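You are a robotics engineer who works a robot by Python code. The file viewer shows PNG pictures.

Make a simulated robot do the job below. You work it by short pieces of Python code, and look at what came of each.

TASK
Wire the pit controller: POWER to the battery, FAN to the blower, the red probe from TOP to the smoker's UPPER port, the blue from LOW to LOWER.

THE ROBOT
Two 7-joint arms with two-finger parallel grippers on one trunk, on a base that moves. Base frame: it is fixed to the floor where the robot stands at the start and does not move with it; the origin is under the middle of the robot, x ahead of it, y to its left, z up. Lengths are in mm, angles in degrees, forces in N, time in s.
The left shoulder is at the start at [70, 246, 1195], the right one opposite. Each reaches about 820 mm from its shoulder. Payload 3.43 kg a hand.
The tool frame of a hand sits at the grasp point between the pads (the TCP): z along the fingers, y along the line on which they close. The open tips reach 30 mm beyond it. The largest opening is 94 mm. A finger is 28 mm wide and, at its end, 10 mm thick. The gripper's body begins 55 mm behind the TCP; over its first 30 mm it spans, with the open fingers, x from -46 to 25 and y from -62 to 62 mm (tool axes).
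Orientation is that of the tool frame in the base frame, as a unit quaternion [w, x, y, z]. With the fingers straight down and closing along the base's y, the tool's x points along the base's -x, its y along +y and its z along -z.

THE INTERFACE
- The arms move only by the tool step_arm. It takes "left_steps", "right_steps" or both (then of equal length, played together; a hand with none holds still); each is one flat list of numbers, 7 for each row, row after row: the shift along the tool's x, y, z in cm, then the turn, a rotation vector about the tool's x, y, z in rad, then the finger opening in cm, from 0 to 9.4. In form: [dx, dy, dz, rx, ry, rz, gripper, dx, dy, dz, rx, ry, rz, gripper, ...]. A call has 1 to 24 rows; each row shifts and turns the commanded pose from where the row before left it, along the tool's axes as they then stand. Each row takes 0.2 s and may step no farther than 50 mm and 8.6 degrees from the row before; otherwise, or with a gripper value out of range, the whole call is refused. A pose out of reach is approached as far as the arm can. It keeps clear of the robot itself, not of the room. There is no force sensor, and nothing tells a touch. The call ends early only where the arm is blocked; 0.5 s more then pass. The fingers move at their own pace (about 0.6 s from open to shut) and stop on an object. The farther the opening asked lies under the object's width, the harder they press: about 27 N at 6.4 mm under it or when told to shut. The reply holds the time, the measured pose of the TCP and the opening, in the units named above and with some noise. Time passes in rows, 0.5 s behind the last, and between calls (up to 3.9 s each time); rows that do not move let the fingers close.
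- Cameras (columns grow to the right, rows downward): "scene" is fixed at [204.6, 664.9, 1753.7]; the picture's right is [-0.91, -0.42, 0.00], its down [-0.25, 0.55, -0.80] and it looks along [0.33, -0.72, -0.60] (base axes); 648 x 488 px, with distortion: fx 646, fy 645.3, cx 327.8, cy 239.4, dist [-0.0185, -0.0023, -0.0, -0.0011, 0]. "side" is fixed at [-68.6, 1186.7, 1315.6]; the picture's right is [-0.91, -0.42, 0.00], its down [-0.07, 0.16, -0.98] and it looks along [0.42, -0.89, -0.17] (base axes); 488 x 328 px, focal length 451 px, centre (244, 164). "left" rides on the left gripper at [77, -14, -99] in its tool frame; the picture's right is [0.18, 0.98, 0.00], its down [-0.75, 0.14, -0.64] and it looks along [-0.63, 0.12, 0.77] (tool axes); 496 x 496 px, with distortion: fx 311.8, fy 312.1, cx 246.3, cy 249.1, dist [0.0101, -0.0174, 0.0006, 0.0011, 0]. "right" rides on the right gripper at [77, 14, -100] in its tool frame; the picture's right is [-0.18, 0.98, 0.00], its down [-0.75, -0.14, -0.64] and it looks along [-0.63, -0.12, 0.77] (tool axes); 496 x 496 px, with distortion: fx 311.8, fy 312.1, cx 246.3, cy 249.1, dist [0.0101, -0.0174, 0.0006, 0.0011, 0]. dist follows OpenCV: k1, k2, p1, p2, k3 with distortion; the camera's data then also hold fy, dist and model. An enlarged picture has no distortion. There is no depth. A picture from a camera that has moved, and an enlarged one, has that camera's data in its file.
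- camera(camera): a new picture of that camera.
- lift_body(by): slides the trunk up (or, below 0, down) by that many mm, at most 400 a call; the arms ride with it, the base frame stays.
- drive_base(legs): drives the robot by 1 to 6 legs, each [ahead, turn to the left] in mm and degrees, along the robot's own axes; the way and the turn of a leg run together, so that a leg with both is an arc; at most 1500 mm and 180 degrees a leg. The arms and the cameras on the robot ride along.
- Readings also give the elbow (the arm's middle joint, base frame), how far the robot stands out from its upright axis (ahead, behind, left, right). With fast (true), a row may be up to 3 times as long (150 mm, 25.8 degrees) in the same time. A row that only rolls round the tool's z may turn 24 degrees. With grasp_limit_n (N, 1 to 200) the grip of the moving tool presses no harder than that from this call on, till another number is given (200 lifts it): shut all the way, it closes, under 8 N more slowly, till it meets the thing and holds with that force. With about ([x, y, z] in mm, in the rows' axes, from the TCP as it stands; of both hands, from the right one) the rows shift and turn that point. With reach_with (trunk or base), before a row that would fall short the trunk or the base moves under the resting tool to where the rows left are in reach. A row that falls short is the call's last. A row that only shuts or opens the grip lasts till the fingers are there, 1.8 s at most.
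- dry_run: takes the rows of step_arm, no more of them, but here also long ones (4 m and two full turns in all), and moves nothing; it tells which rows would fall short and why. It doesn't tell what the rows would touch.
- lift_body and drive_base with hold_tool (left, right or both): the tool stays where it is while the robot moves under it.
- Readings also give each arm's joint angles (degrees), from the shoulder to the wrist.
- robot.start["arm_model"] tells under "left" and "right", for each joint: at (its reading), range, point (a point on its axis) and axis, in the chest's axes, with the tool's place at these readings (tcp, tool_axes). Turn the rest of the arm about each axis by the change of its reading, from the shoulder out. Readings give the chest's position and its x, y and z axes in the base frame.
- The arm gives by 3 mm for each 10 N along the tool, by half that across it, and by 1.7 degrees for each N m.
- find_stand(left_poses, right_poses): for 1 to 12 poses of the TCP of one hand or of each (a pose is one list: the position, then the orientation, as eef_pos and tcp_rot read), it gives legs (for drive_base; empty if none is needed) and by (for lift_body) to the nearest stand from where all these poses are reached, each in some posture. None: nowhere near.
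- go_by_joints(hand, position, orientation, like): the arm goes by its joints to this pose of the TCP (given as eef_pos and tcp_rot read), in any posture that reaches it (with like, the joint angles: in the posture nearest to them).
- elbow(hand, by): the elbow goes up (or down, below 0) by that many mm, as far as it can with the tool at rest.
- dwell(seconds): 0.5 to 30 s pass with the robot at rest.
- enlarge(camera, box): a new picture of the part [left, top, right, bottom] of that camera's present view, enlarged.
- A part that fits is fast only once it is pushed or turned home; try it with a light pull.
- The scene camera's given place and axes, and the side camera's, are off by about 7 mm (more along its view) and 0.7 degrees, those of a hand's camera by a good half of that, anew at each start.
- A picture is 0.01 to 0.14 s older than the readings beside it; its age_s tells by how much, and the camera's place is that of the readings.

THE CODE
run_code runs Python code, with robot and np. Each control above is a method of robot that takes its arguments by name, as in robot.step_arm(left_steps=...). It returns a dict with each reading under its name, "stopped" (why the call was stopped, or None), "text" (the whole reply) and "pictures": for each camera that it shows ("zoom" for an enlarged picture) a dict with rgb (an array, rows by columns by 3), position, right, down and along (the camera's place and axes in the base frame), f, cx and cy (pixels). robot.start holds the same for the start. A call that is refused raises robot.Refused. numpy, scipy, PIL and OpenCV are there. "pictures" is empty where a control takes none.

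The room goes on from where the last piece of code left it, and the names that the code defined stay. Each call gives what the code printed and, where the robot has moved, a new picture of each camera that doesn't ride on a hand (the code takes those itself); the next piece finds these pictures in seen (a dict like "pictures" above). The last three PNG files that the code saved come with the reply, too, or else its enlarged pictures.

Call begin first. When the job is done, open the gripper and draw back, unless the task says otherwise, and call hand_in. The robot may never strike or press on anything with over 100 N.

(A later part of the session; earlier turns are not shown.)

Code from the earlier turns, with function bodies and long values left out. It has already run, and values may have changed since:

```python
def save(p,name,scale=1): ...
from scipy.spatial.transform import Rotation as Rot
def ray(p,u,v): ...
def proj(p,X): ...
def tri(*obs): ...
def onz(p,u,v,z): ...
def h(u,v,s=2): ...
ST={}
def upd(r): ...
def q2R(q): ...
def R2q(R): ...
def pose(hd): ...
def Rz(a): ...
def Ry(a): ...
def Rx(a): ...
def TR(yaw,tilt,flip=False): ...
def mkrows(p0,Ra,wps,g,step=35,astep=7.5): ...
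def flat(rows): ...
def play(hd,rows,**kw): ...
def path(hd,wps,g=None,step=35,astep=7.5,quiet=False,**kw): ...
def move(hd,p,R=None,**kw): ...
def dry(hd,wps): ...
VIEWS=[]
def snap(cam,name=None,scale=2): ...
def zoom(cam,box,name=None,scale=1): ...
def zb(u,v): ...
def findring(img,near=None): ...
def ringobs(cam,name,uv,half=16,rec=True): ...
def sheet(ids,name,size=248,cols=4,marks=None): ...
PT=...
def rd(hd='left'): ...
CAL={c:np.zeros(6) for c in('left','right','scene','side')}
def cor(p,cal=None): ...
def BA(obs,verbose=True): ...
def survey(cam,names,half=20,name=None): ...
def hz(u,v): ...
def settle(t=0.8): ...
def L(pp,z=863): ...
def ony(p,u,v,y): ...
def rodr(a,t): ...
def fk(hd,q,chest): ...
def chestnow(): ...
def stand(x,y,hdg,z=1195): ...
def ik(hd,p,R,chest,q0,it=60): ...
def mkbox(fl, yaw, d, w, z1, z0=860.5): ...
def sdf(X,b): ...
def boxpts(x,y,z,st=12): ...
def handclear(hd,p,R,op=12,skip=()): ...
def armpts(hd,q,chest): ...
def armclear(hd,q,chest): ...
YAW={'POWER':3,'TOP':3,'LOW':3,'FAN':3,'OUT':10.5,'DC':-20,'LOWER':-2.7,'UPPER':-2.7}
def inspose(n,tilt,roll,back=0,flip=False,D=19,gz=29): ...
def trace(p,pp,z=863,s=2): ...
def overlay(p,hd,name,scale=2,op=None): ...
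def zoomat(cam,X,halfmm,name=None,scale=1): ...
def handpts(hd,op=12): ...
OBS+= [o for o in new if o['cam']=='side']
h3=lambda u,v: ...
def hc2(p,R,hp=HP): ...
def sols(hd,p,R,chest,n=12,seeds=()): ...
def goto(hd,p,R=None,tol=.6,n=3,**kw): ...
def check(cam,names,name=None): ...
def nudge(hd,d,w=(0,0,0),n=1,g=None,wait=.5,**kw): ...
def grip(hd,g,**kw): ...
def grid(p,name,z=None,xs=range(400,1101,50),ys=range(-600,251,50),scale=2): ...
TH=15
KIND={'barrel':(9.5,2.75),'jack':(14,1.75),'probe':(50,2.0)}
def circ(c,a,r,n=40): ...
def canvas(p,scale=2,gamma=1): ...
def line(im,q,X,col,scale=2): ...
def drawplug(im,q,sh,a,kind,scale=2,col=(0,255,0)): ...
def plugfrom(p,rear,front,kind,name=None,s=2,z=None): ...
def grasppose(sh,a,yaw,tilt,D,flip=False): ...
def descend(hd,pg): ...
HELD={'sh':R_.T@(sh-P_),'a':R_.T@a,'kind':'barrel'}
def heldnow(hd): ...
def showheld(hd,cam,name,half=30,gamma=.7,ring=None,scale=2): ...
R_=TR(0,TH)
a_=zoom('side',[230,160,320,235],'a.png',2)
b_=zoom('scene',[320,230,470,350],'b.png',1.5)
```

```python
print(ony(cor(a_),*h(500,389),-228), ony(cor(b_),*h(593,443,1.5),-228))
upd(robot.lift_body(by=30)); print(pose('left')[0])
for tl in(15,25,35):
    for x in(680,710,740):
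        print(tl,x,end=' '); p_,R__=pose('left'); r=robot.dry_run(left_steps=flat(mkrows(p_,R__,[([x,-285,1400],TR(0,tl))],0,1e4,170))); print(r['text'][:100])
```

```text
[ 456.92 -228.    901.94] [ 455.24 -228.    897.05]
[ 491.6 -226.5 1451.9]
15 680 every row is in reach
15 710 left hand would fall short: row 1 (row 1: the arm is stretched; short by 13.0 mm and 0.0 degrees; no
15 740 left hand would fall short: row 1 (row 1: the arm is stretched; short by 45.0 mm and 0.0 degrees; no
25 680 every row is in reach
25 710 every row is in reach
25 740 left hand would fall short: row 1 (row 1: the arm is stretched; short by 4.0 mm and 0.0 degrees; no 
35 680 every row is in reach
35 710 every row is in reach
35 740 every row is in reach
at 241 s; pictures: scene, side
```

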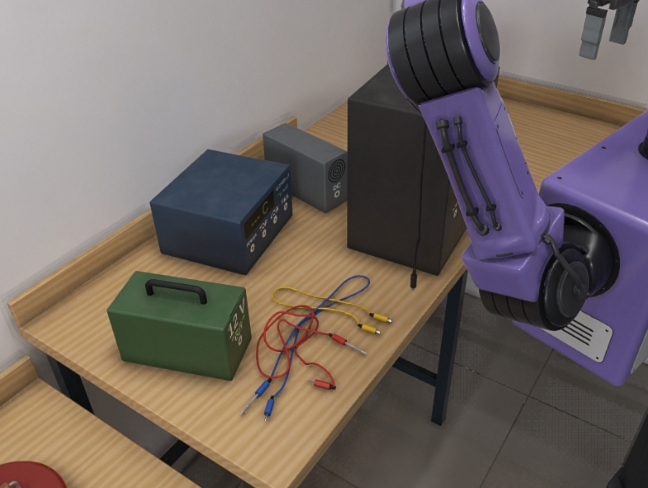

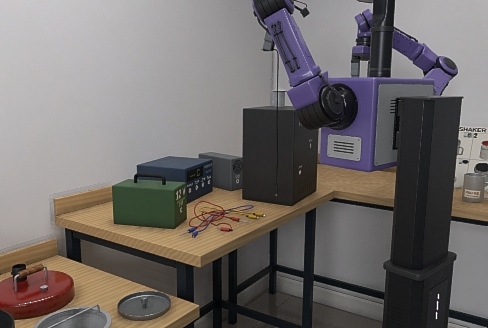

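```python
R35=TR(0,35)
path('left',[([600,-255,1430],TR(0,28)),([745,-287,1410],R35)],step=8,astep=2); settle(4)
zoom('scene',[250,200,400,320],'a.png',1.2)
path('left',[([745,-287,1386],R35)],step=5); settle(1)
path('left',[([690,-285,1368],R35),([630,-280,1340],TR(0,30)),([590,-272,1310],TR(0,25))],step=10,astep=2); settle(.5)
zoom('scene',[250,200,400,320],'b.png',1.2)
zoom('side',[200,160,290,235],'c.png',2)
```

```text
left at [ 744.6 -286.7 1409.4] err [-0.4  0.3 -0.6] rot err [ 0.03  0.2  -0.11] open 10.7
left at [ 743.6 -285.9 1386.9] err [-1.4  1.1  0.9] rot err [ 0.03  0.34 -0.11] open 10.7
left at [ 589.8 -271.8 1307.7] err [-0.2  0.2 -2.3] rot err [-0.09 -0.65 -0.14] open 10.7
at 262 s; pictures: scene, side, a.png, b.png, c.png
```

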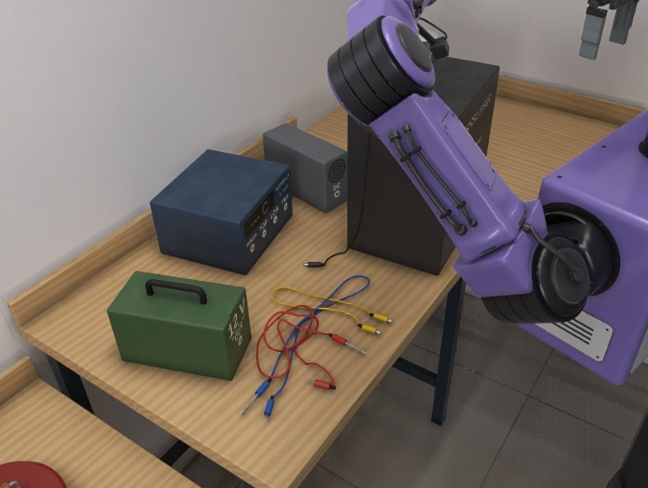

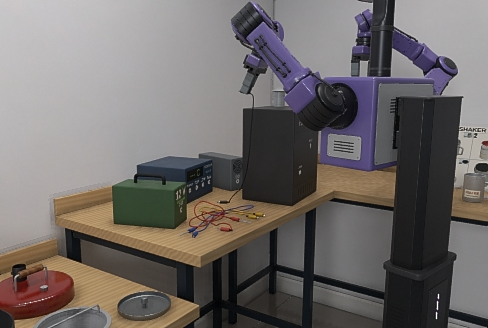

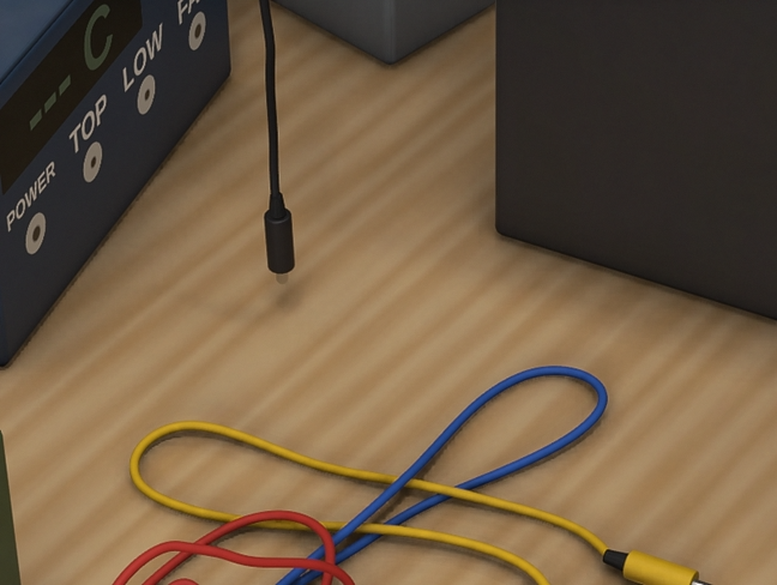

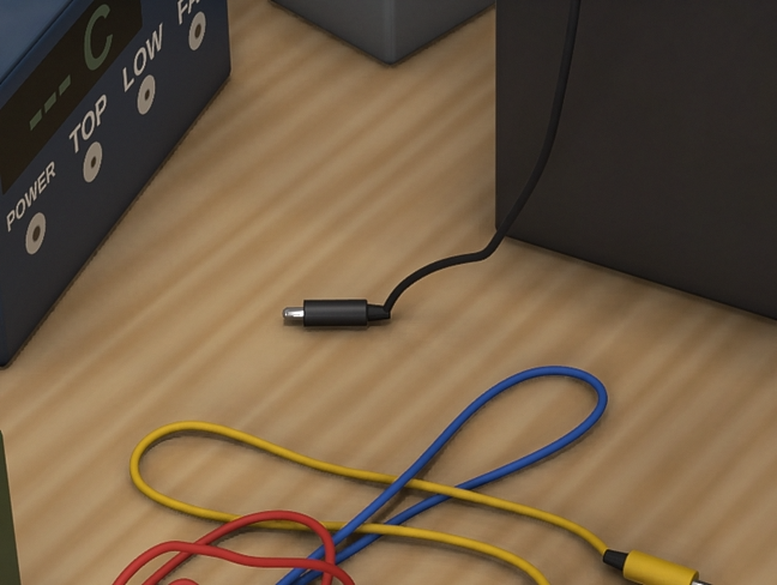

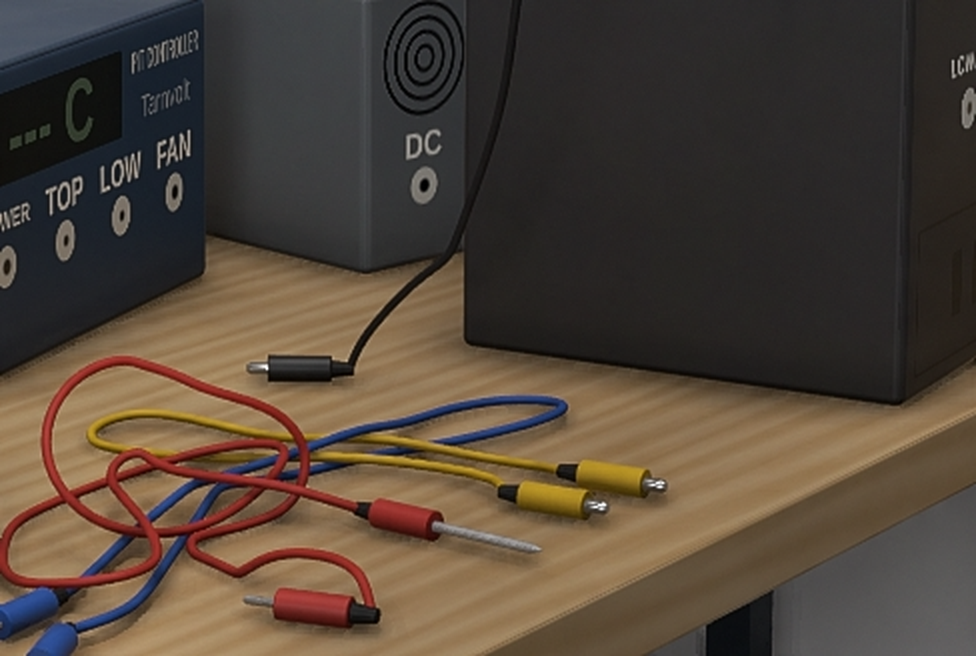

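```python
path('left',[([540,-272,1290],TR(0,20))],step=10,astep=2)
upd(robot.lift_body(by=-60))
path('left',[([505,-262,1150],TR(0,TH)),([540,-240,1080],TR(0,TH)),([640,-215,1010],TR(3,TH))],step=12,astep=2); settle()
zoom('scene',[250,200,400,340],'a.png',1.5)
ob=[]
for P in([690,-200,990],[740,-205,960],[740,-275,960],[745,-260,925]):
    move('left',P,TR(3.3,TH),step=15); settle(1); ob+=check('left',['POWER','TOP','LOW'])
snap('left','b.png')
```

```text
left at [ 539.  -272.  1290.3] err [-1.   0.   0.3] rot err [0.05 0.08 0.36] open 10.7
left at [ 641.2 -214.5 1009.5] err [ 1.2  0.5 -0.5] rot err [ 0.22  0.29 -0.31] open 10.7
left at [ 688.1 -201.2  989.1] err [-1.9 -1.2 -0.9] rot err [-0.18  0.05 -0.2 ] open 10.7
view 162 [('POWER', [-8.0, 5.0]), ('TOP', [-6.0, 4.0]), ('LOW', [8.0, 8.0])]
    POWER miss mm [ 0.24 -0.49  0.4 ]
    TOP miss mm [ 0.13 -0.34  0.34]
    LOW miss mm [0.47 0.52 0.28]
left at [ 741.  -204.3  960.7] err [1.  0.7 0.7] rot err [-0.03  0.05  0.4 ] open 10.7
view 166 [('POWER', [-21.0, -4.0]), ('TOP', [-19.0, -3.0])]
    POWER miss mm [-0.04 -1.52  0.07]
    TOP miss mm [-0.26 -1.21  0.25]
left at [ 737.7 -276.4  959.9] err [-2.3 -1.4 -0.1] rot err [ 0.06 -0.29 -0.17] open 10.7
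view 169 [('LOW', [17.0, 16.0])]
    LOW miss mm [0.76 1.31 0.57]
left at [ 744.6 -259.8  925.9] err [-0.4  0.2  0.9] rot err [-0.18  0.16 -0.2 ] open 10.7
view 173 [('TOP', [-19.0, -1.0]), ('LOW', [8.0, 8.0])]
    TOP miss mm [ 0.   -1.33  0.16]
    LOW miss mm [0.39 0.61 0.31]
at 286 s; pictures: scene, side, a.png, b.png
```

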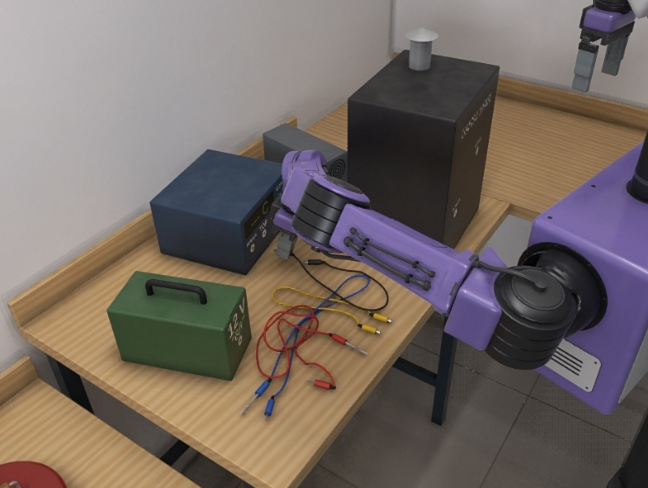

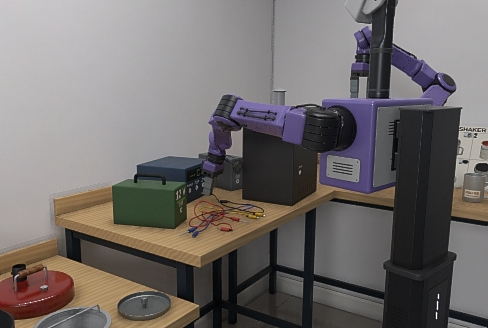

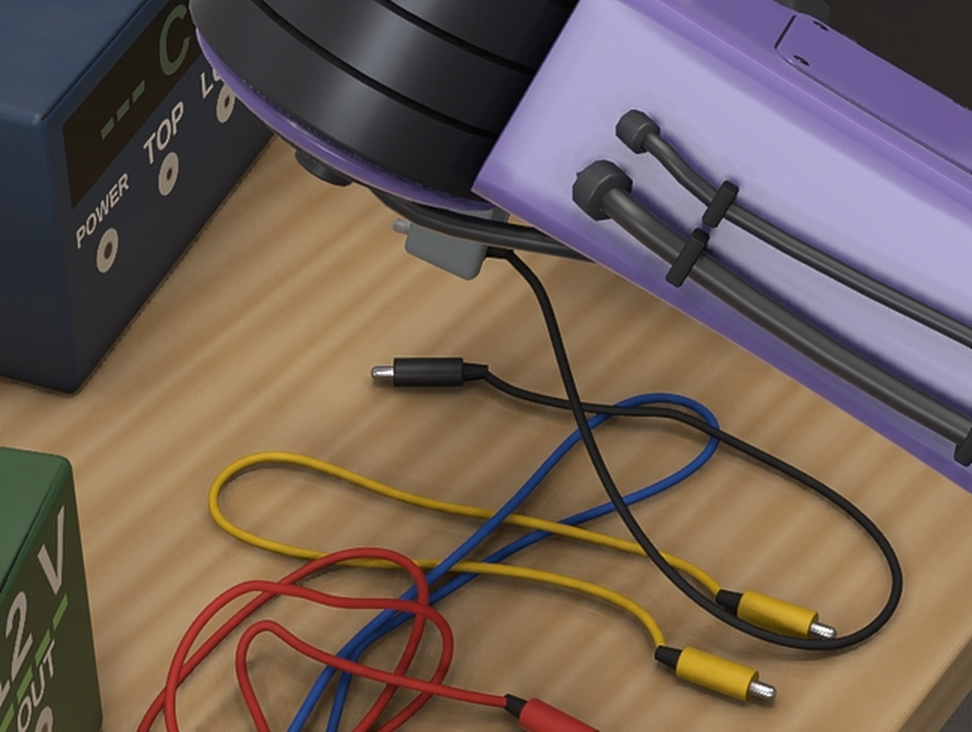

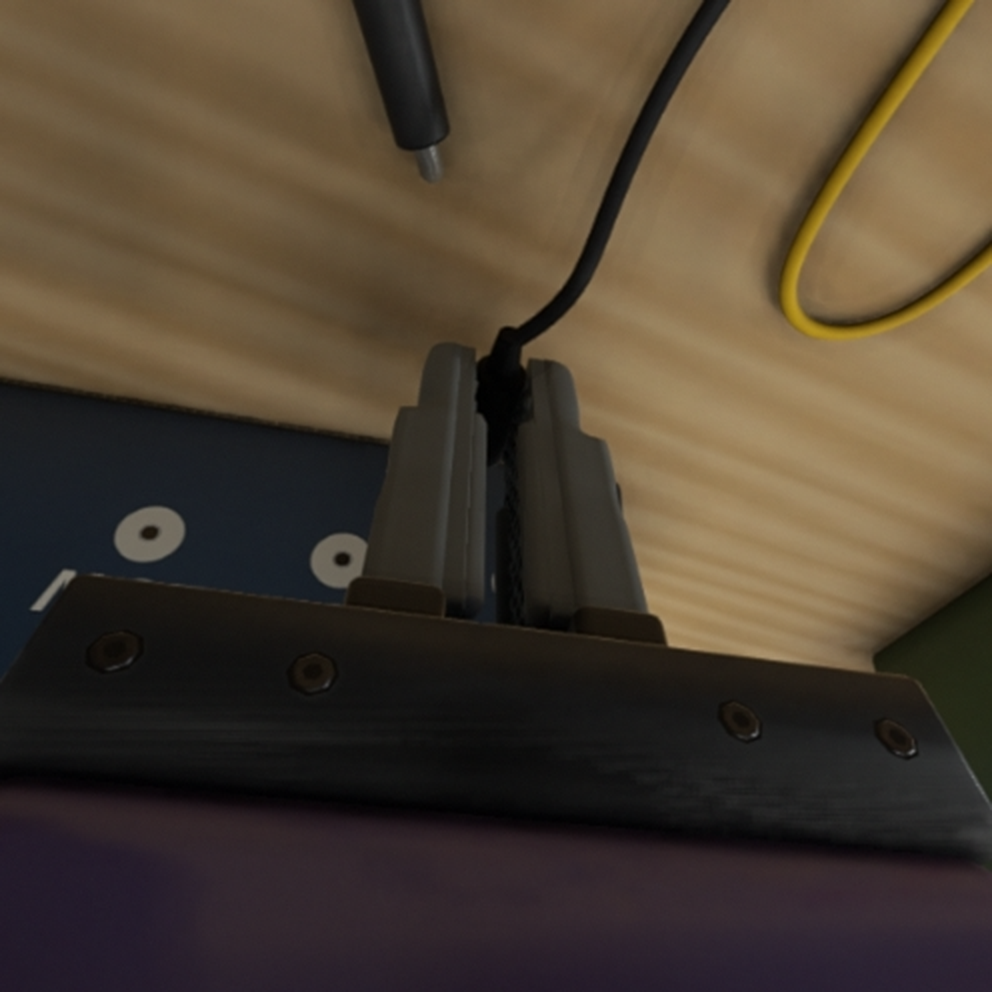

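```python
def ringfit(o,Rr=None):
    p=cor(o['p']); (cx,cy),(w,hh),ang=o['ell']; t=np.linspace(0,2*np.pi,36,endpoint=False); c,s_=np.cos(np.radians(ang)),np.sin(np.radians(ang))
    x=(w/2+.5)*np.cos(t); y=(hh/2+.5)*np.sin(t); U=cx+c*x-s_*y; V=cy+s_*x+c*y
    n=Rz(YAW[o['name']]); X0=PT[o['name']]; Q=[]
    for u,v in zip(U,V):
        o0,d=ray(p,u,v); Q.append(o0+d*((X0-o0)@n[:,0])/(d@n[:,0]))
    Q=(np.array(Q)-X0)@n; A_=np.c_[2*Q[:,1:],np.ones(36)]; sol=np.linalg.lstsq(A_,(Q[:,1:]**2).sum(1),rcond=None)[0]
    r_=np.sqrt(sol[2]+sol[0]**2+sol[1]**2); C=X0+n@[0,sol[0],sol[1]]
    ry=np.ptp(Q[:,1])/2; rz=np.ptp(Q[:,2])/2
    if Rr is None: return r_,ry,rz,C,np.linalg.norm(C-p['position'])
    return p['position']+(C-p['position'])*Rr/r_
for o in OBS:
    if o['id']>=31 and o['cam']=='left':
        r_,ry,rz,C,d=ringfit(o); print(o['id'],o['name'],'r %.2f ry %.2f rz %.2f d %.0f'%(r_,ry,rz,d),C-PT[o['name']])
```

```text
32 POWER r 9.15 ry 9.13 rz 9.17 d 468 [ 0.05 -0.93  0.1 ]
33 OUT r 9.09 ry 9.10 rz 9.05 d 372 [ 0.03 -0.15 -0.02]
48 POWER r 9.12 ry 9.08 rz 9.15 d 514 [ 0.07 -1.13 -0.27]
49 TOP r 9.17 ry 9.12 rz 9.18 d 535 [ 0.06 -1.03 -0.38]
55 POWER r 9.18 ry 9.14 rz 9.19 d 531 [-0.01  0.23  0.28]
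56 TOP r 9.14 ry 9.11 rz 9.15 d 571 [-0.01  0.25  0.14]
57 LOW r 9.20 ry 9.19 rz 9.21 d 614 [-0.03  0.51  0.21]
58 FAN r 9.15 ry 9.14 rz 9.15 d 659 [-0.03  0.6   0.12]
59 OUT r 9.04 ry 8.92 rz 9.15 d 347 [-0.02  0.13 -0.38]
60 DC r 9.05 ry 9.05 rz 9.04 d 728 [-0.03 -0.08 -0.06]
62 POWER r 9.19 ry 9.17 rz 9.19 d 387 [ 0.04 -0.66 -0.04]
63 TOP r 9.17 ry 9.14 rz 9.16 d 423 [ 0.05 -0.82 -0.22]
64 LOW r 9.21 ry 9.21 rz 9.20 d 464 [ 0.04 -0.73 -0.31]
65 FAN r 9.23 ry 9.24 rz 9.21 d 507 [ 0.04 -0.69 -0.29]
68 POWER r 9.11 ry 9.06 rz 9.13 d 364 [-0.03  0.58  0.76]
69 TOP r 9.09 ry 9.02 rz 9.10 d 387 [-0.05  0.88  0.66]
73 POWER r 9.18 ry 9.12 rz 9.19 d 344 [-0.01  0.24 -0.78]
74 TOP r 9.16 ry 9.09 rz 9.18 d 366 [-0.    0.08 -0.89]
81 FAN r 9.17 ry 9.16 rz 9.15 d 534 [ 0.01 -0.1   0.06]
82 OUT r 9.06 ry 9.07 rz 9.04 d 324 [ 0.05 -0.29 -0.02]
84 POWER r 9.11 ry 9.08 rz 9.13 d 460 [-0.01  0.13 -0.64]
85 OUT r 9.04 ry 9.04 rz 9.03 d 324 [ 0.04 -0.24 -0.08]
87 POWER r 9.12 ry 9.09 rz 9.16 d 420 [-0.03  0.46  0.03]
88 OUT r 9.09 ry 9.12 rz 9.05 d 365 [-0.09  0.46 -0.11]
117 POWER r 9.07 ry 9.04 rz 9.10 d 371 [-0.03  0.48  1.81]
120 FAN r 9.11 ry 9.09 rz 9.12 d 442 [-0.17  2.87  1.91]
121 OUT r 9.04 ry 9.08 rz 8.99 d 324 [ 0.16 -0.86  2.32]
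163 POWER r 9.10 ry 9.05 rz 9.14 d 271 [ 0.03 -0.44  0.36]
164 TOP r 9.08 ry 9.02 rz 9.11 d 281 [ 0.02 -0.27  0.23]
165 LOW r 9.12 ry 9.09 rz 9.15 d 302 [-0.05  0.84  0.43]
167 POWER r 9.08 ry 9.03 rz 9.11 d 213 [ 0.09 -1.48 -0.26]
168 TOP r 9.08 ry 9.02 rz 9.10 d 225 [ 0.07 -1.29 -0.24]
172 LOW r 9.09 ry 9.06 rz 9.13 d 224 [-0.09  1.59  0.93]
175 TOP r 8.66 ry 7.90 rz 9.34 d 193 [ 0.07 -1.29 -0.15]
176 LOW r 9.16 ry 9.12 rz 9.18 d 206 [-0.05  0.83  0.26]
at 286 s; pictures: none, as the robot has not moved
```

```python
def target(n,gap,R):
    """TCP position so that the pin tip is `gap` mm before socket n"""
    ar=Rz(YAW[n])[:,0]; L=KIND[HELD['kind']][0]; at=HELD['a']/np.linalg.norm(HELD['a'])
    return PT[n]-ar*gap-R@(HELD['sh']+L*at)
def tipnow(hd):
    s_,a_=heldnow(hd); return s_+a_*KIND[HELD['kind']][0]
def offs(hd,n):
    return (tipnow(hd)-PT[n])@Rz(YAW[n])
def alignR(R,n):
    a_=R@HELD['a']; a_/=np.linalg.norm(a_); ar=Rz(YAW[n])[:,0]; v=np.cross(a_,ar)
    return Rot.from_rotvec(v/max(1e-9,np.linalg.norm(v))*np.arcsin(np.linalg.norm(v))).as_matrix()@R
def fine(hd,n,gap,lat=(0,0),tol=.5,tries=6):
    for i in range(tries):
        e=offs(hd,n)-[-gap,lat[0],lat[1]]
        if np.hypot(e[1],e[2])<tol and abs(e[0])<1.5: break
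        nudge(hd,-Rz(YAW[n])@(e*(.6 if np.linalg.norm(e)<3 else 1)))
    print('offset (along,left,up)',offs(hd,n),'tries',i)
Ri=alignR(TR(3.3,TH),'POWER')
print(hc2(target('POWER',-10,Ri),Ri))
move('left',target('POWER',25,Ri),Ri,step=12); move('left',target('POWER',8,Ri),Ri,step=5); settle(); fine('left','POWER',5)
ob=check('left',['TOP'])
if ob: print('TOP seen minus model',ringfit(ob[0],9.09)-PT['TOP'])
showheld('left','left','a.png',ring='POWER'); showheld('left','scene','b.png',35,ring='POWER'); showheld('left','side','c.png',45,scale=3,ring='POWER')
```

```text
{'finger': (2.6, 'ctl'), 'body': (2.7, 'ctl'), 'neck': (53.2, 'ctl'), 'cam': (98.9, 'smoker'), 'wrist': (83.9, 'ctl')}
left at [ 752.4 -235.4  936.9] err [-0.94  1.3  -0.04] rot err [-0.09 -0.24  0.15] open 10.7
left at [ 771.3 -236.2  935.4] err [ 0.99 -0.48 -1.54] rot err [ 0.23 -0.    0.31] open 10.7
offset (along,left,up) [-4.78 -0.42  0.19] tries 2
view 178 [('TOP', [-10.0, 10.0])]
    TOP miss mm [ 0.42 -0.56  0.74]
TOP seen minus model [ 1.59 -0.76 -0.42]
at 292 s; pictures: scene, side, a.png, b.png, c.png
```

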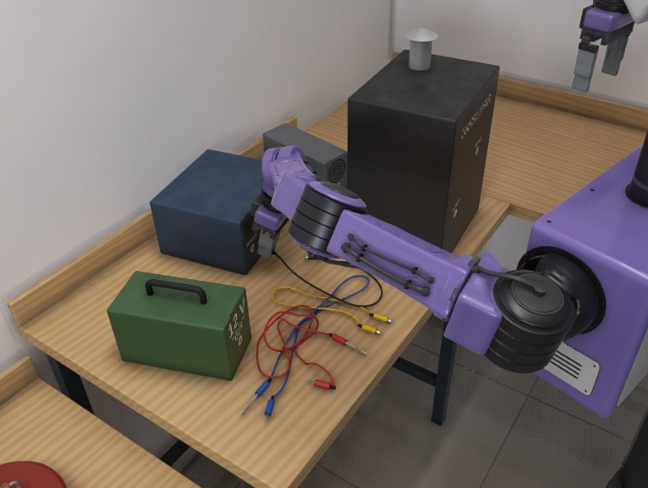

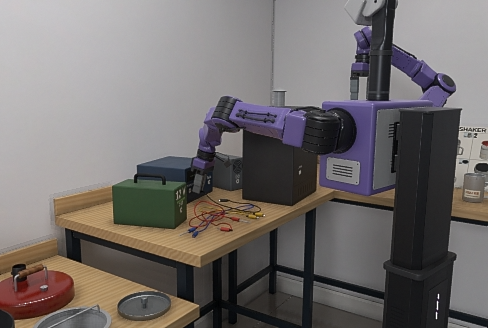

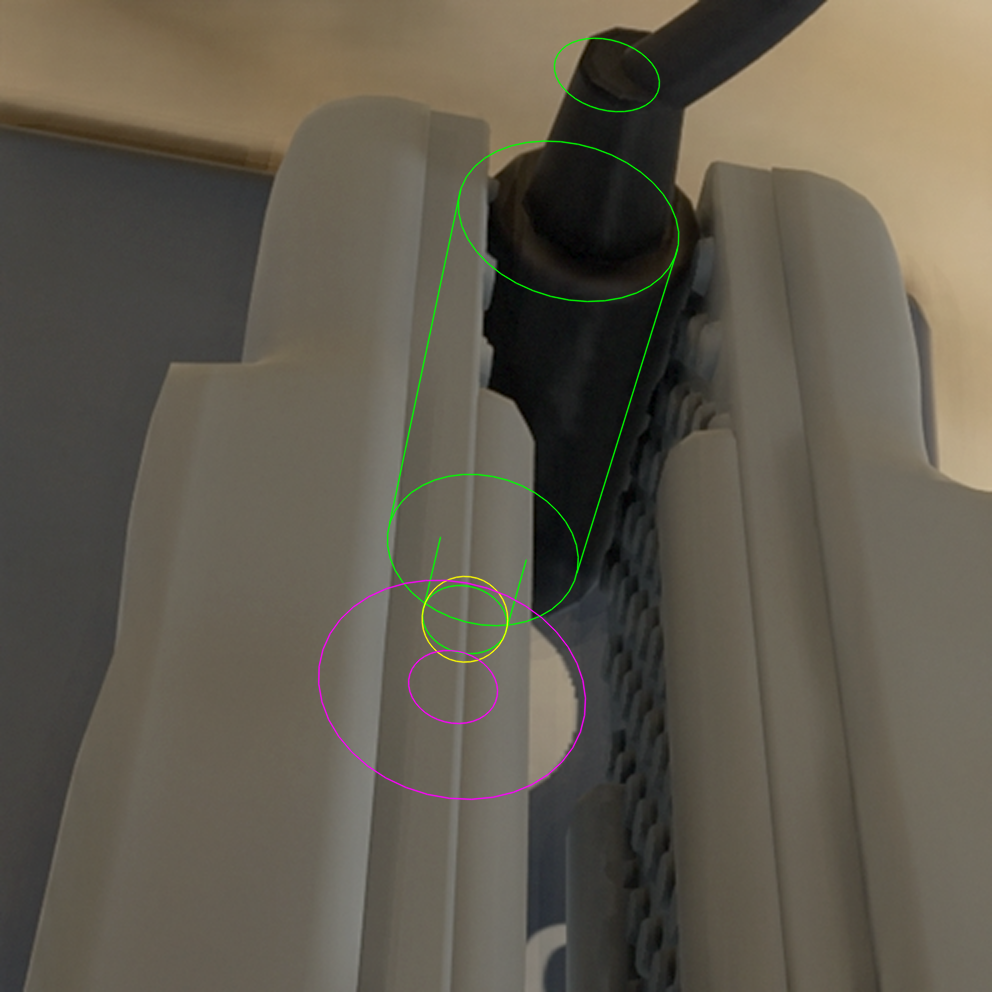

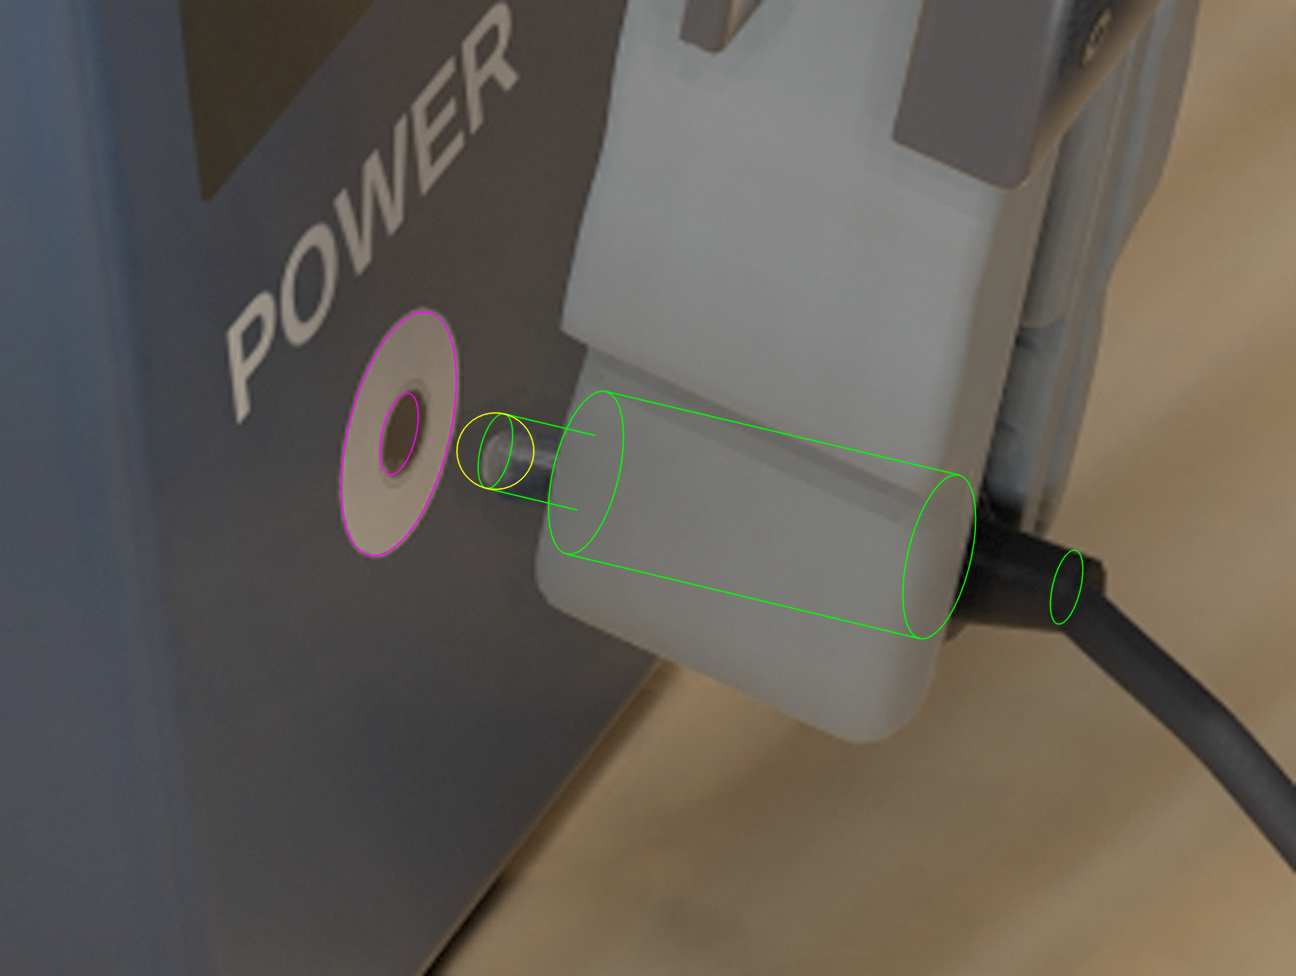

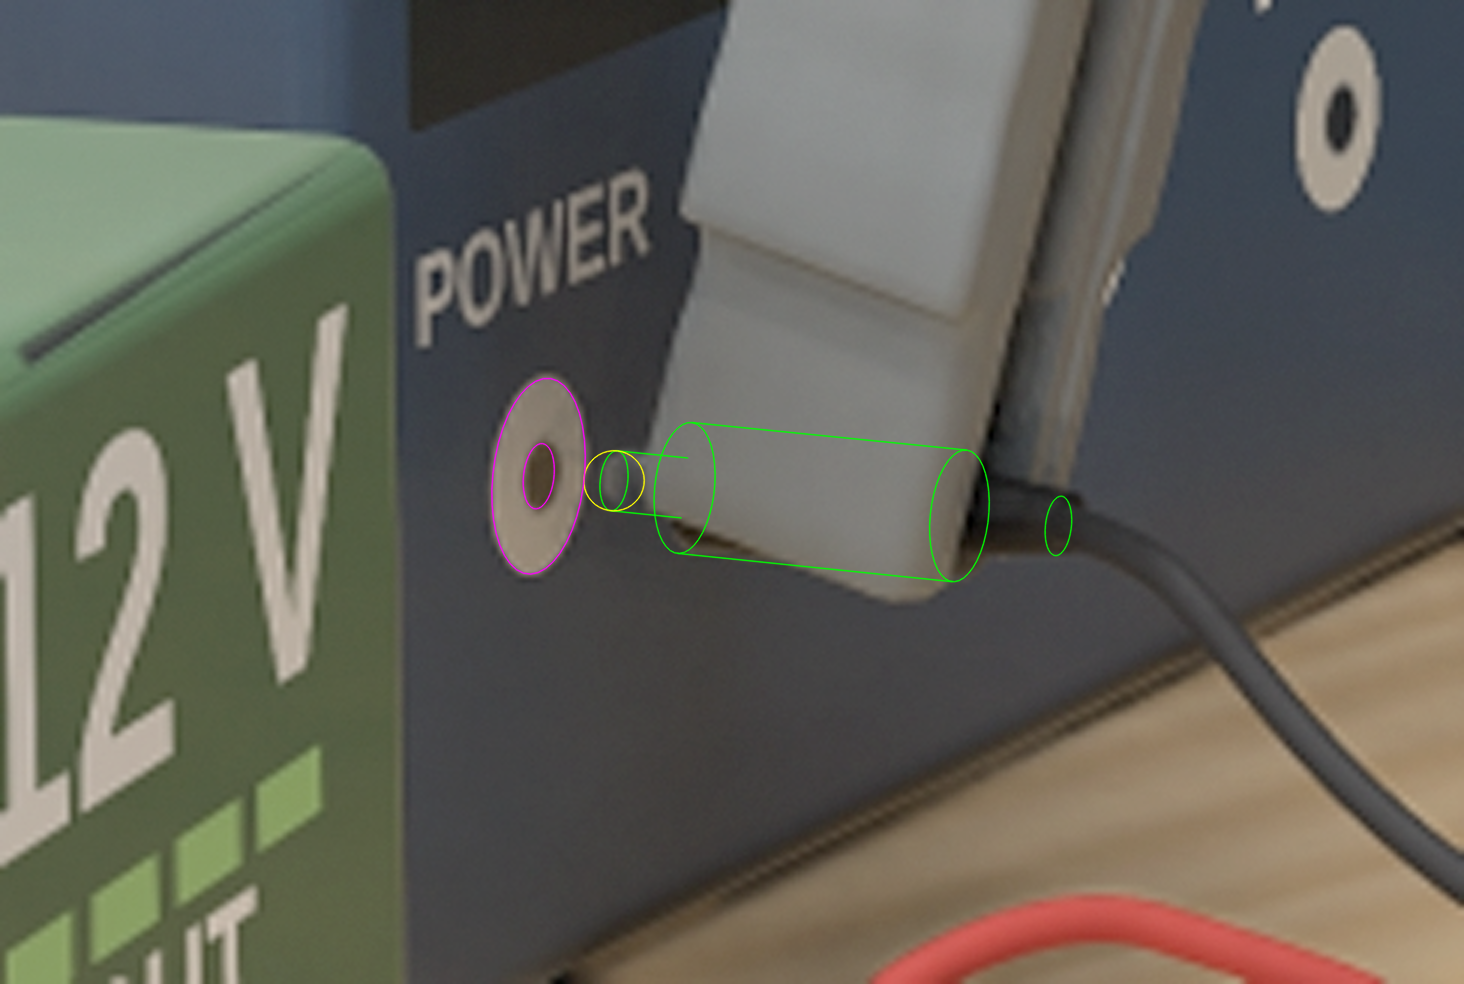

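```python
HELD['sh'][1]=-1.2; HELD['sh']-=1.2*HELD['a']
fine('left','POWER',3.5,lat=(-.5,0))
showheld('left','left','a.png',ring='POWER')
for i in range(3):
    nudge('left',Rz(YAW['POWER'])@[2.5,0,0]); print(offs('left','POWER'))
showheld('left','scene','b.png',35,ring='POWER'); showheld('left','side','c.png',110,scale=3,ring='POWER')
```

```text
offset (along,left,up) [-3.24 -0.19 -0.4 ] tries 5
[-1.06 -0.61 -0.3 ]
[-0.15  1.24 -0.9 ]
[ 3.2   0.36 -1.04]
at 303 s; pictures: scene, side, a.png, b.png, c.png
```

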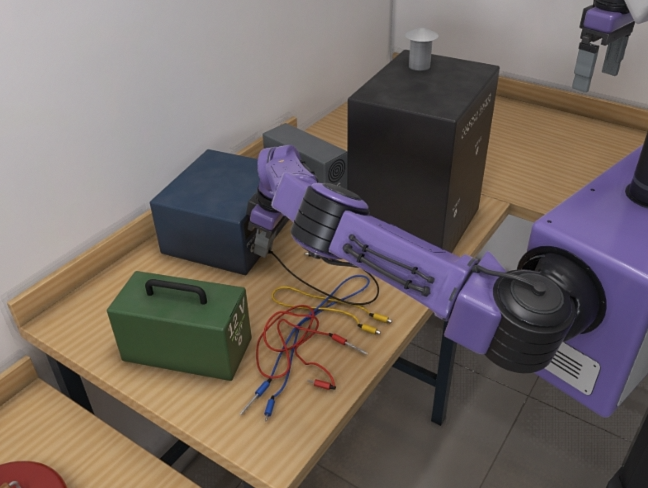

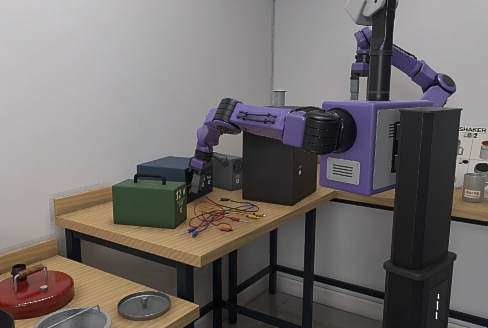

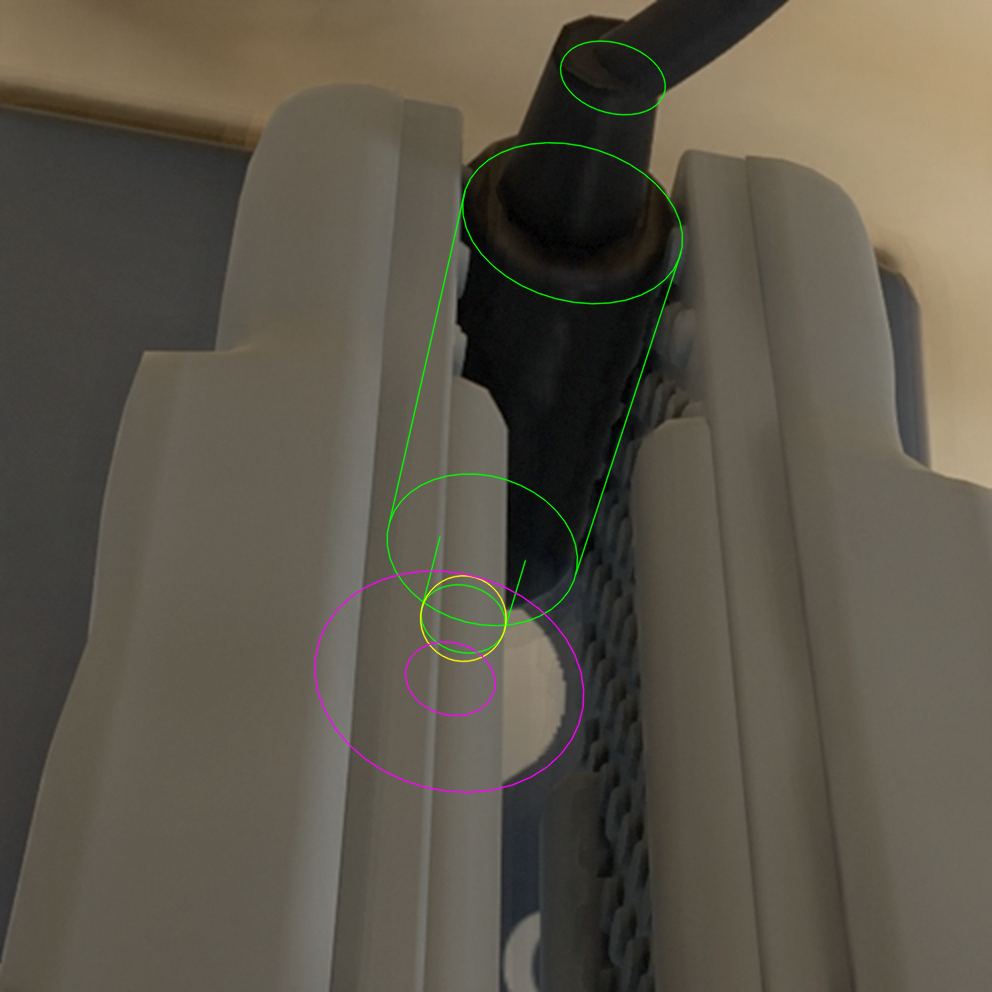

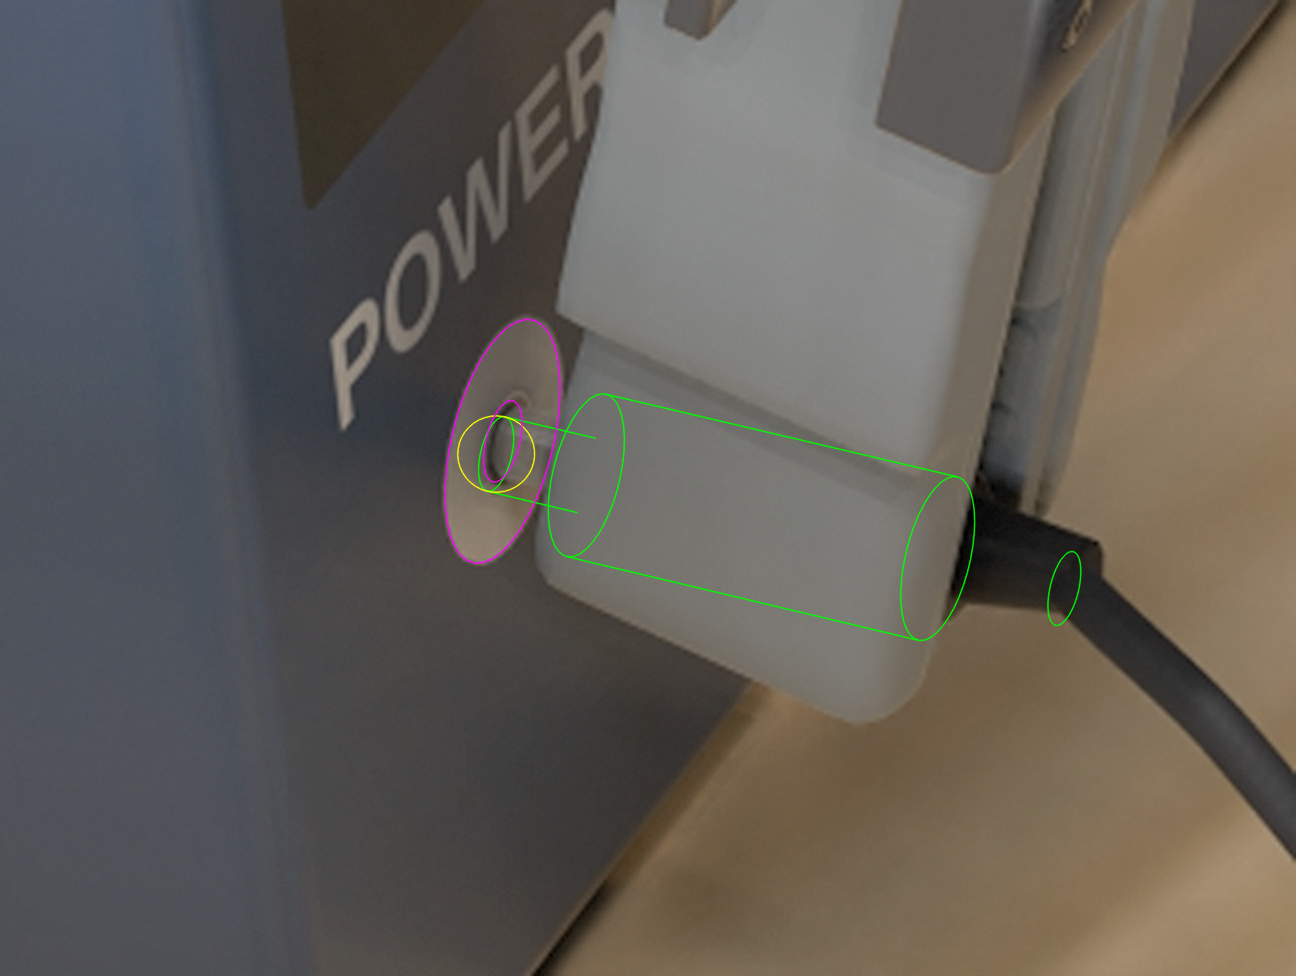

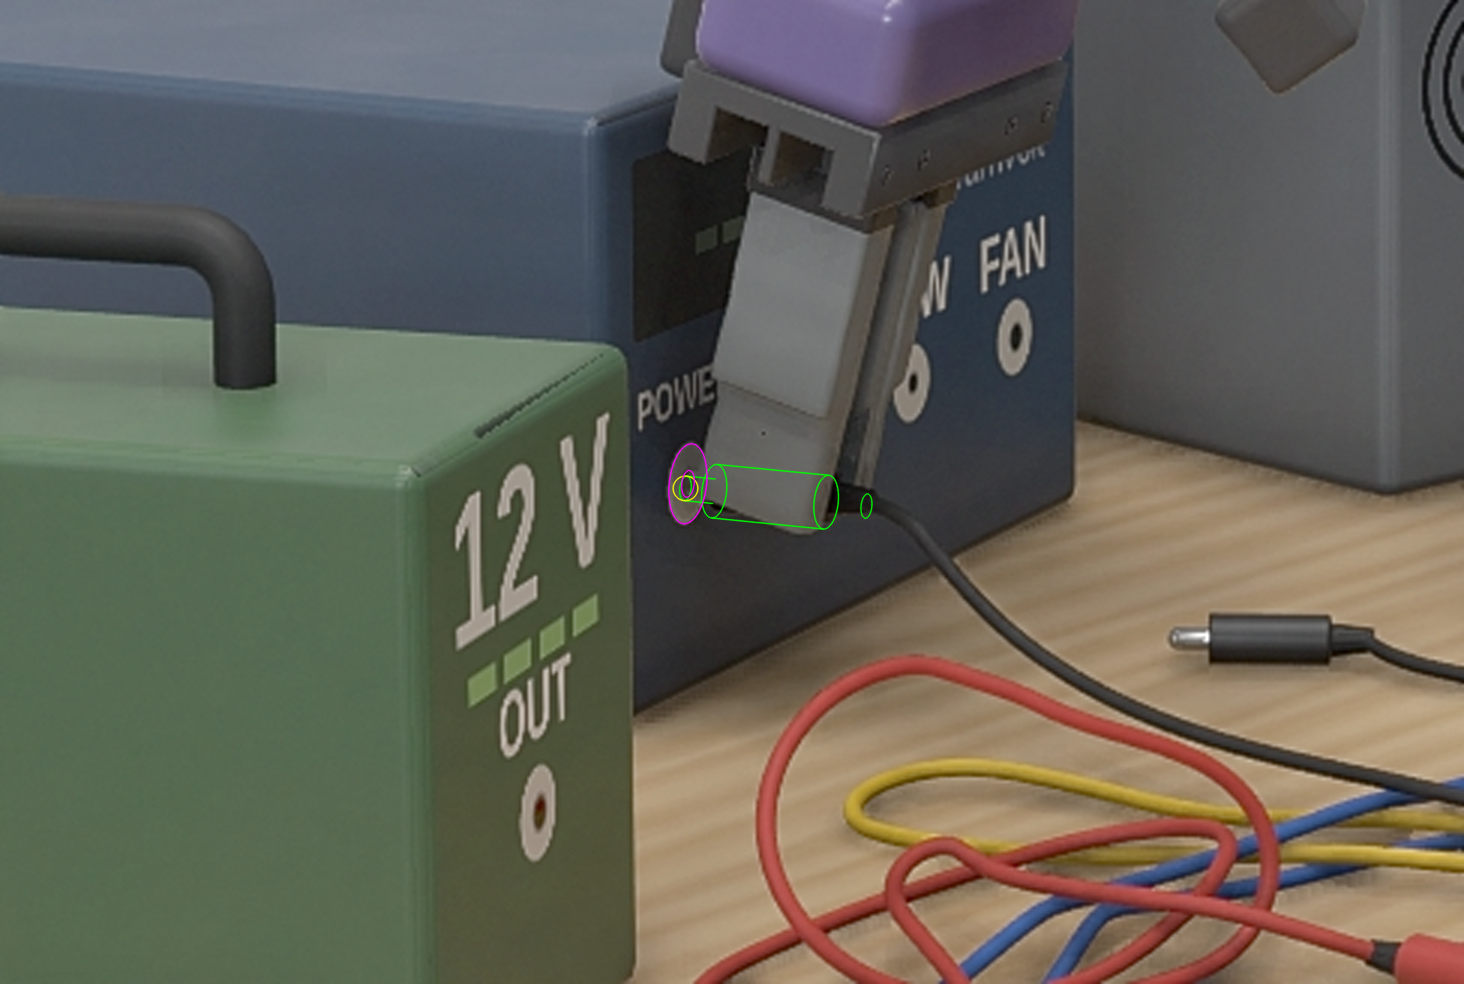

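```python
last=None
for v in VIEWS[-45:]:
    if v['cam']=='left':
        P_,R_=v['tcp']; c=R_.T@(v['position']-P_); al=R_.T@v['along']; 
        key=(tuple(np.round(c,2)))
        if key!=last: print(v['id'],c,al*100,R_.T@v['right']*100,round(v['f']),v['cx'],v['cy'])
        last=key
```

```text
142 [  77.3   -15.3  -100.07] [-63.11  11.75  76.68] [18.28 98.32 -0.02] 312 246.3 249.1
143 [ 76.65 -14.1  -99.58] [-63.    12.06  76.72] [18.42 98.29 -0.34] 312 246.3 249.1
145 [ 76.9  -15.22 -98.5 ] [-62.97  11.81  76.78] [18.36 98.3  -0.06] 1074 247.3 394.6
146 [ 75.08 -16.33 -98.76] [-63.05  11.7   76.73] [18.18 98.33 -0.07] 1293 247.6 376.7
162 [ 76.76 -14.77 -98.37] [-63.12  11.8   76.66] [18.43 98.29  0.05] 312 246.3 249.1
166 [ 78.82 -16.3  -99.28] [-63.19  11.46  76.65] [18.44 98.29  0.51] 312 246.3 249.1
168 [ 78.82 -16.2  -99.28] [-63.21  11.46  76.64] [18.44 98.29  0.52] 2749 1572.5 506.0
169 [ 76.43 -13.81 -99.28] [-63.22  11.87  76.56] [18.35 98.3  -0.09] 312 246.3 249.1
170 [ 76.43 -13.71 -99.28] [-63.22  11.87  76.56] [18.35 98.3  -0.09] 3027 -72.5 210.1
173 [ 77.47 -16.24 -98.15] [-63.14  12.06  76.61] [18.46 98.29 -0.27] 312 246.3 249.1
178 [ 76.9  -15.27 -99.67] [-63.02  11.8   76.75] [18.43 98.29  0.03] 312 246.3 249.1
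183 [ 78.4  -15.98 -99.65] [-63.02  11.93  76.73] [18.49 98.27 -0.09] 1305 266.3 368.4
at 303 s; pictures: none, as the robot has not moved
```

```python
MOUNT={}
for hd in('left','right'):
    vs=[v for v in VIEWS if v['cam']==hd]
    c=np.mean([v['tcp'][1].T@(v['position']-v['tcp'][0]) for v in vs],0)
    M=np.mean([v['tcp'][1].T@np.stack([v['right'],v['down'],v['along']],1) for v in vs],0); U,_,Vt=np.linalg.svd(M)
    MOUNT[hd]=(c,U@Vt); print(c,U@Vt)
def viatcp(p):
    if p['cam'] not in MOUNT: return p
    q=dict(p); P_,R_=p['tcp']; c,M=MOUNT[p['cam']]; q['position']=P_+R_@c; q['right'],q['down'],q['along']=(R_@M).T; return q
import copy
CAL0=copy.deepcopy(CAL); PT0=copy.deepcopy(PT)
G=[o for o in OBS if o['id']>=31 and o['id']!=175]
print('--- given'); BA(G,False); CAL1=copy.deepcopy(CAL); PT1=copy.deepcopy(PT)
G2=[dict(o,p=viatcp(o['p'])) for o in G]
print('--- via tcp'); BA(G2,True); CAL2=copy.deepcopy(CAL); PT2=copy.deepcopy(PT)
CAL.update(CAL0); PT.update(PT0)
```

```text
[ 76.84 -15.   -99.05] [[ 0.18 -0.75 -0.63]
 [ 0.98  0.14  0.12]
 [ 0.   -0.64  0.77]]
[ 77.16  13.37 -98.24] [[-0.18 -0.75 -0.63]
 [ 0.98 -0.14 -0.12]
 [ 0.   -0.64  0.77]]
--- given
left [ 0.67  0.87 -1.08  0.04  0.23 -0.64] +- [0.42 0.66 0.27 0.03 0.05 0.05]
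right [-0.25  1.53 -1.64 -0.14 -0.04  0.07] +- [2.56 1.99 2.49 0.24 0.28 0.23]
scene [-6.82  5.8   6.72 -0.1  -0.5   0.37] +- [3.6  3.69 3.18 0.15 0.15 0.16]
side [ -1.61   7.26 -18.61   0.09   0.26  -0.52] +- [2.96 3.27 4.16 0.1  0.09 0.2 ]
DC [ 741.44 -509.1   902.18] +- [0.8  1.84 1.19]
FAN [ 820.7  -399.78  912.13] +- [0.63 0.83 0.86]
LOW [ 817.82 -344.68  911.96] +- [0.51 0.48 0.85]
LOWER [ 439.02 -431.53  981.58] +- [1.19 3.38 1.95]
OUT [699.05   4.62 909.64] +- [0.24 0.27 0.72]
POWER [ 813.07 -235.48  910.86] +- [0.36 0.3  0.78]
TOP [ 815.69 -290.52  911.17] +- [0.45 0.4  0.85]
UPPER [ 433.04 -540.21 1072.93] +- [1.43 4.54 2.06]
rms 0.4201679651368665
--- via tcp
left [ 0.11 -2.33 -1.83 -0.05  0.18 -0.18] +- [0.47 0.72 0.4  0.04 0.05 0.05]
right [-1.4  -0.54 -0.95 -0.12 -0.12  0.33] +- [2.64 2.01 2.44 0.24 0.28 0.25]
scene [-9.16  5.6   7.37 -0.21 -0.35  0.51] +- [3.76 3.68 3.24 0.15 0.15 0.17]
side [ -5.05   0.74 -19.75  -0.24   0.42  -0.37] +- [3.05 3.17 4.25 0.1  0.09 0.2 ]
DC [ 741.11 -513.02  896.46] +- [0.79 1.85 1.41]
FAN [ 821.07 -403.78  906.55] +- [0.59 0.56 1.09]
LOW [ 817.93 -347.68  907.34] +- [0.49 0.48 1.06]
LOWER [ 437.63 -433.16  977.11] +- [1.2  3.48 2.1 ]
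OUT [698.76   4.93 907.98] +- [0.24 0.31 0.88]
POWER [ 812.59 -236.61  907.67] +- [0.37 0.31 0.97]
TOP [ 815.03 -291.86  907.53] +- [0.46 0.43 1.02]
UPPER [ 431.72 -543.65 1067.87] +- [1.46 4.66 2.24]
rms 0.49994628440901095
  big 32 left POWER [-1.11 -0.38]
  big 48 left POWER [0.18 0.76]
  big 49 left TOP [0.23 0.59]
  big 55 left POWER [-0.24 -0.59]
  big 56 left TOP [-0.34 -0.71]
  big 57 left LOW [-0.47 -0.6 ]
  big 58 left FAN [-0.3  -0.78]
  big 62 left POWER [0.17 0.87]
  big 63 left TOP [0.3  0.71]
  big 64 left LOW [0.36 0.9 ]
  big 65 left FAN [0.6  0.65]
  big 68 left POWER [0.34 0.4 ]
  big 69 left TOP [0.47 0.26]
  big 74 left TOP [-0.45 -0.27]
  big 81 left FAN [-0.04  0.63]
  big 82 left OUT [0.01 1.63]
  big 87 left POWER [0.14 1.76]
  big 88 left OUT [0.12 1.49]
  big 117 left POWER [ 0.36 -0.56]
  big 121 left OUT [ 0.   -1.03]
  big 163 left POWER [0.65 0.08]
  big 164 left TOP [0.98 0.09]
  big 165 left LOW [0.79 0.21]
  big 167 left POWER [-0.96 -0.36]
  big 168 left TOP [-1.06 -0.36]
  big 176 left LOW [-0.61 -1.49]
at 303 s; pictures: none, as the robot has not moved
```

```python
ar=Rz(YAW['POWER'])
for i in range(3):
    nudge('left',ar@[2.5,0,0]); print(offs('left','POWER'),ST['left_opening'])
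zoomat('scene',PT['POWER']-[12,0,-5],35,'a.png',2); zoomat('side',PT['POWER']-[12,0,-40],80,'b.png',3); showheld('left','left','c.png',ring='POWER')
```

```text
[ 3.63 -0.12  0.29] 10.7
[ 5.1  -0.61  0.16] 10.7
[ 6.07 -1.17 -0.14] 10.7
at 307 s; pictures: scene, side, a.png, b.png, c.png
```

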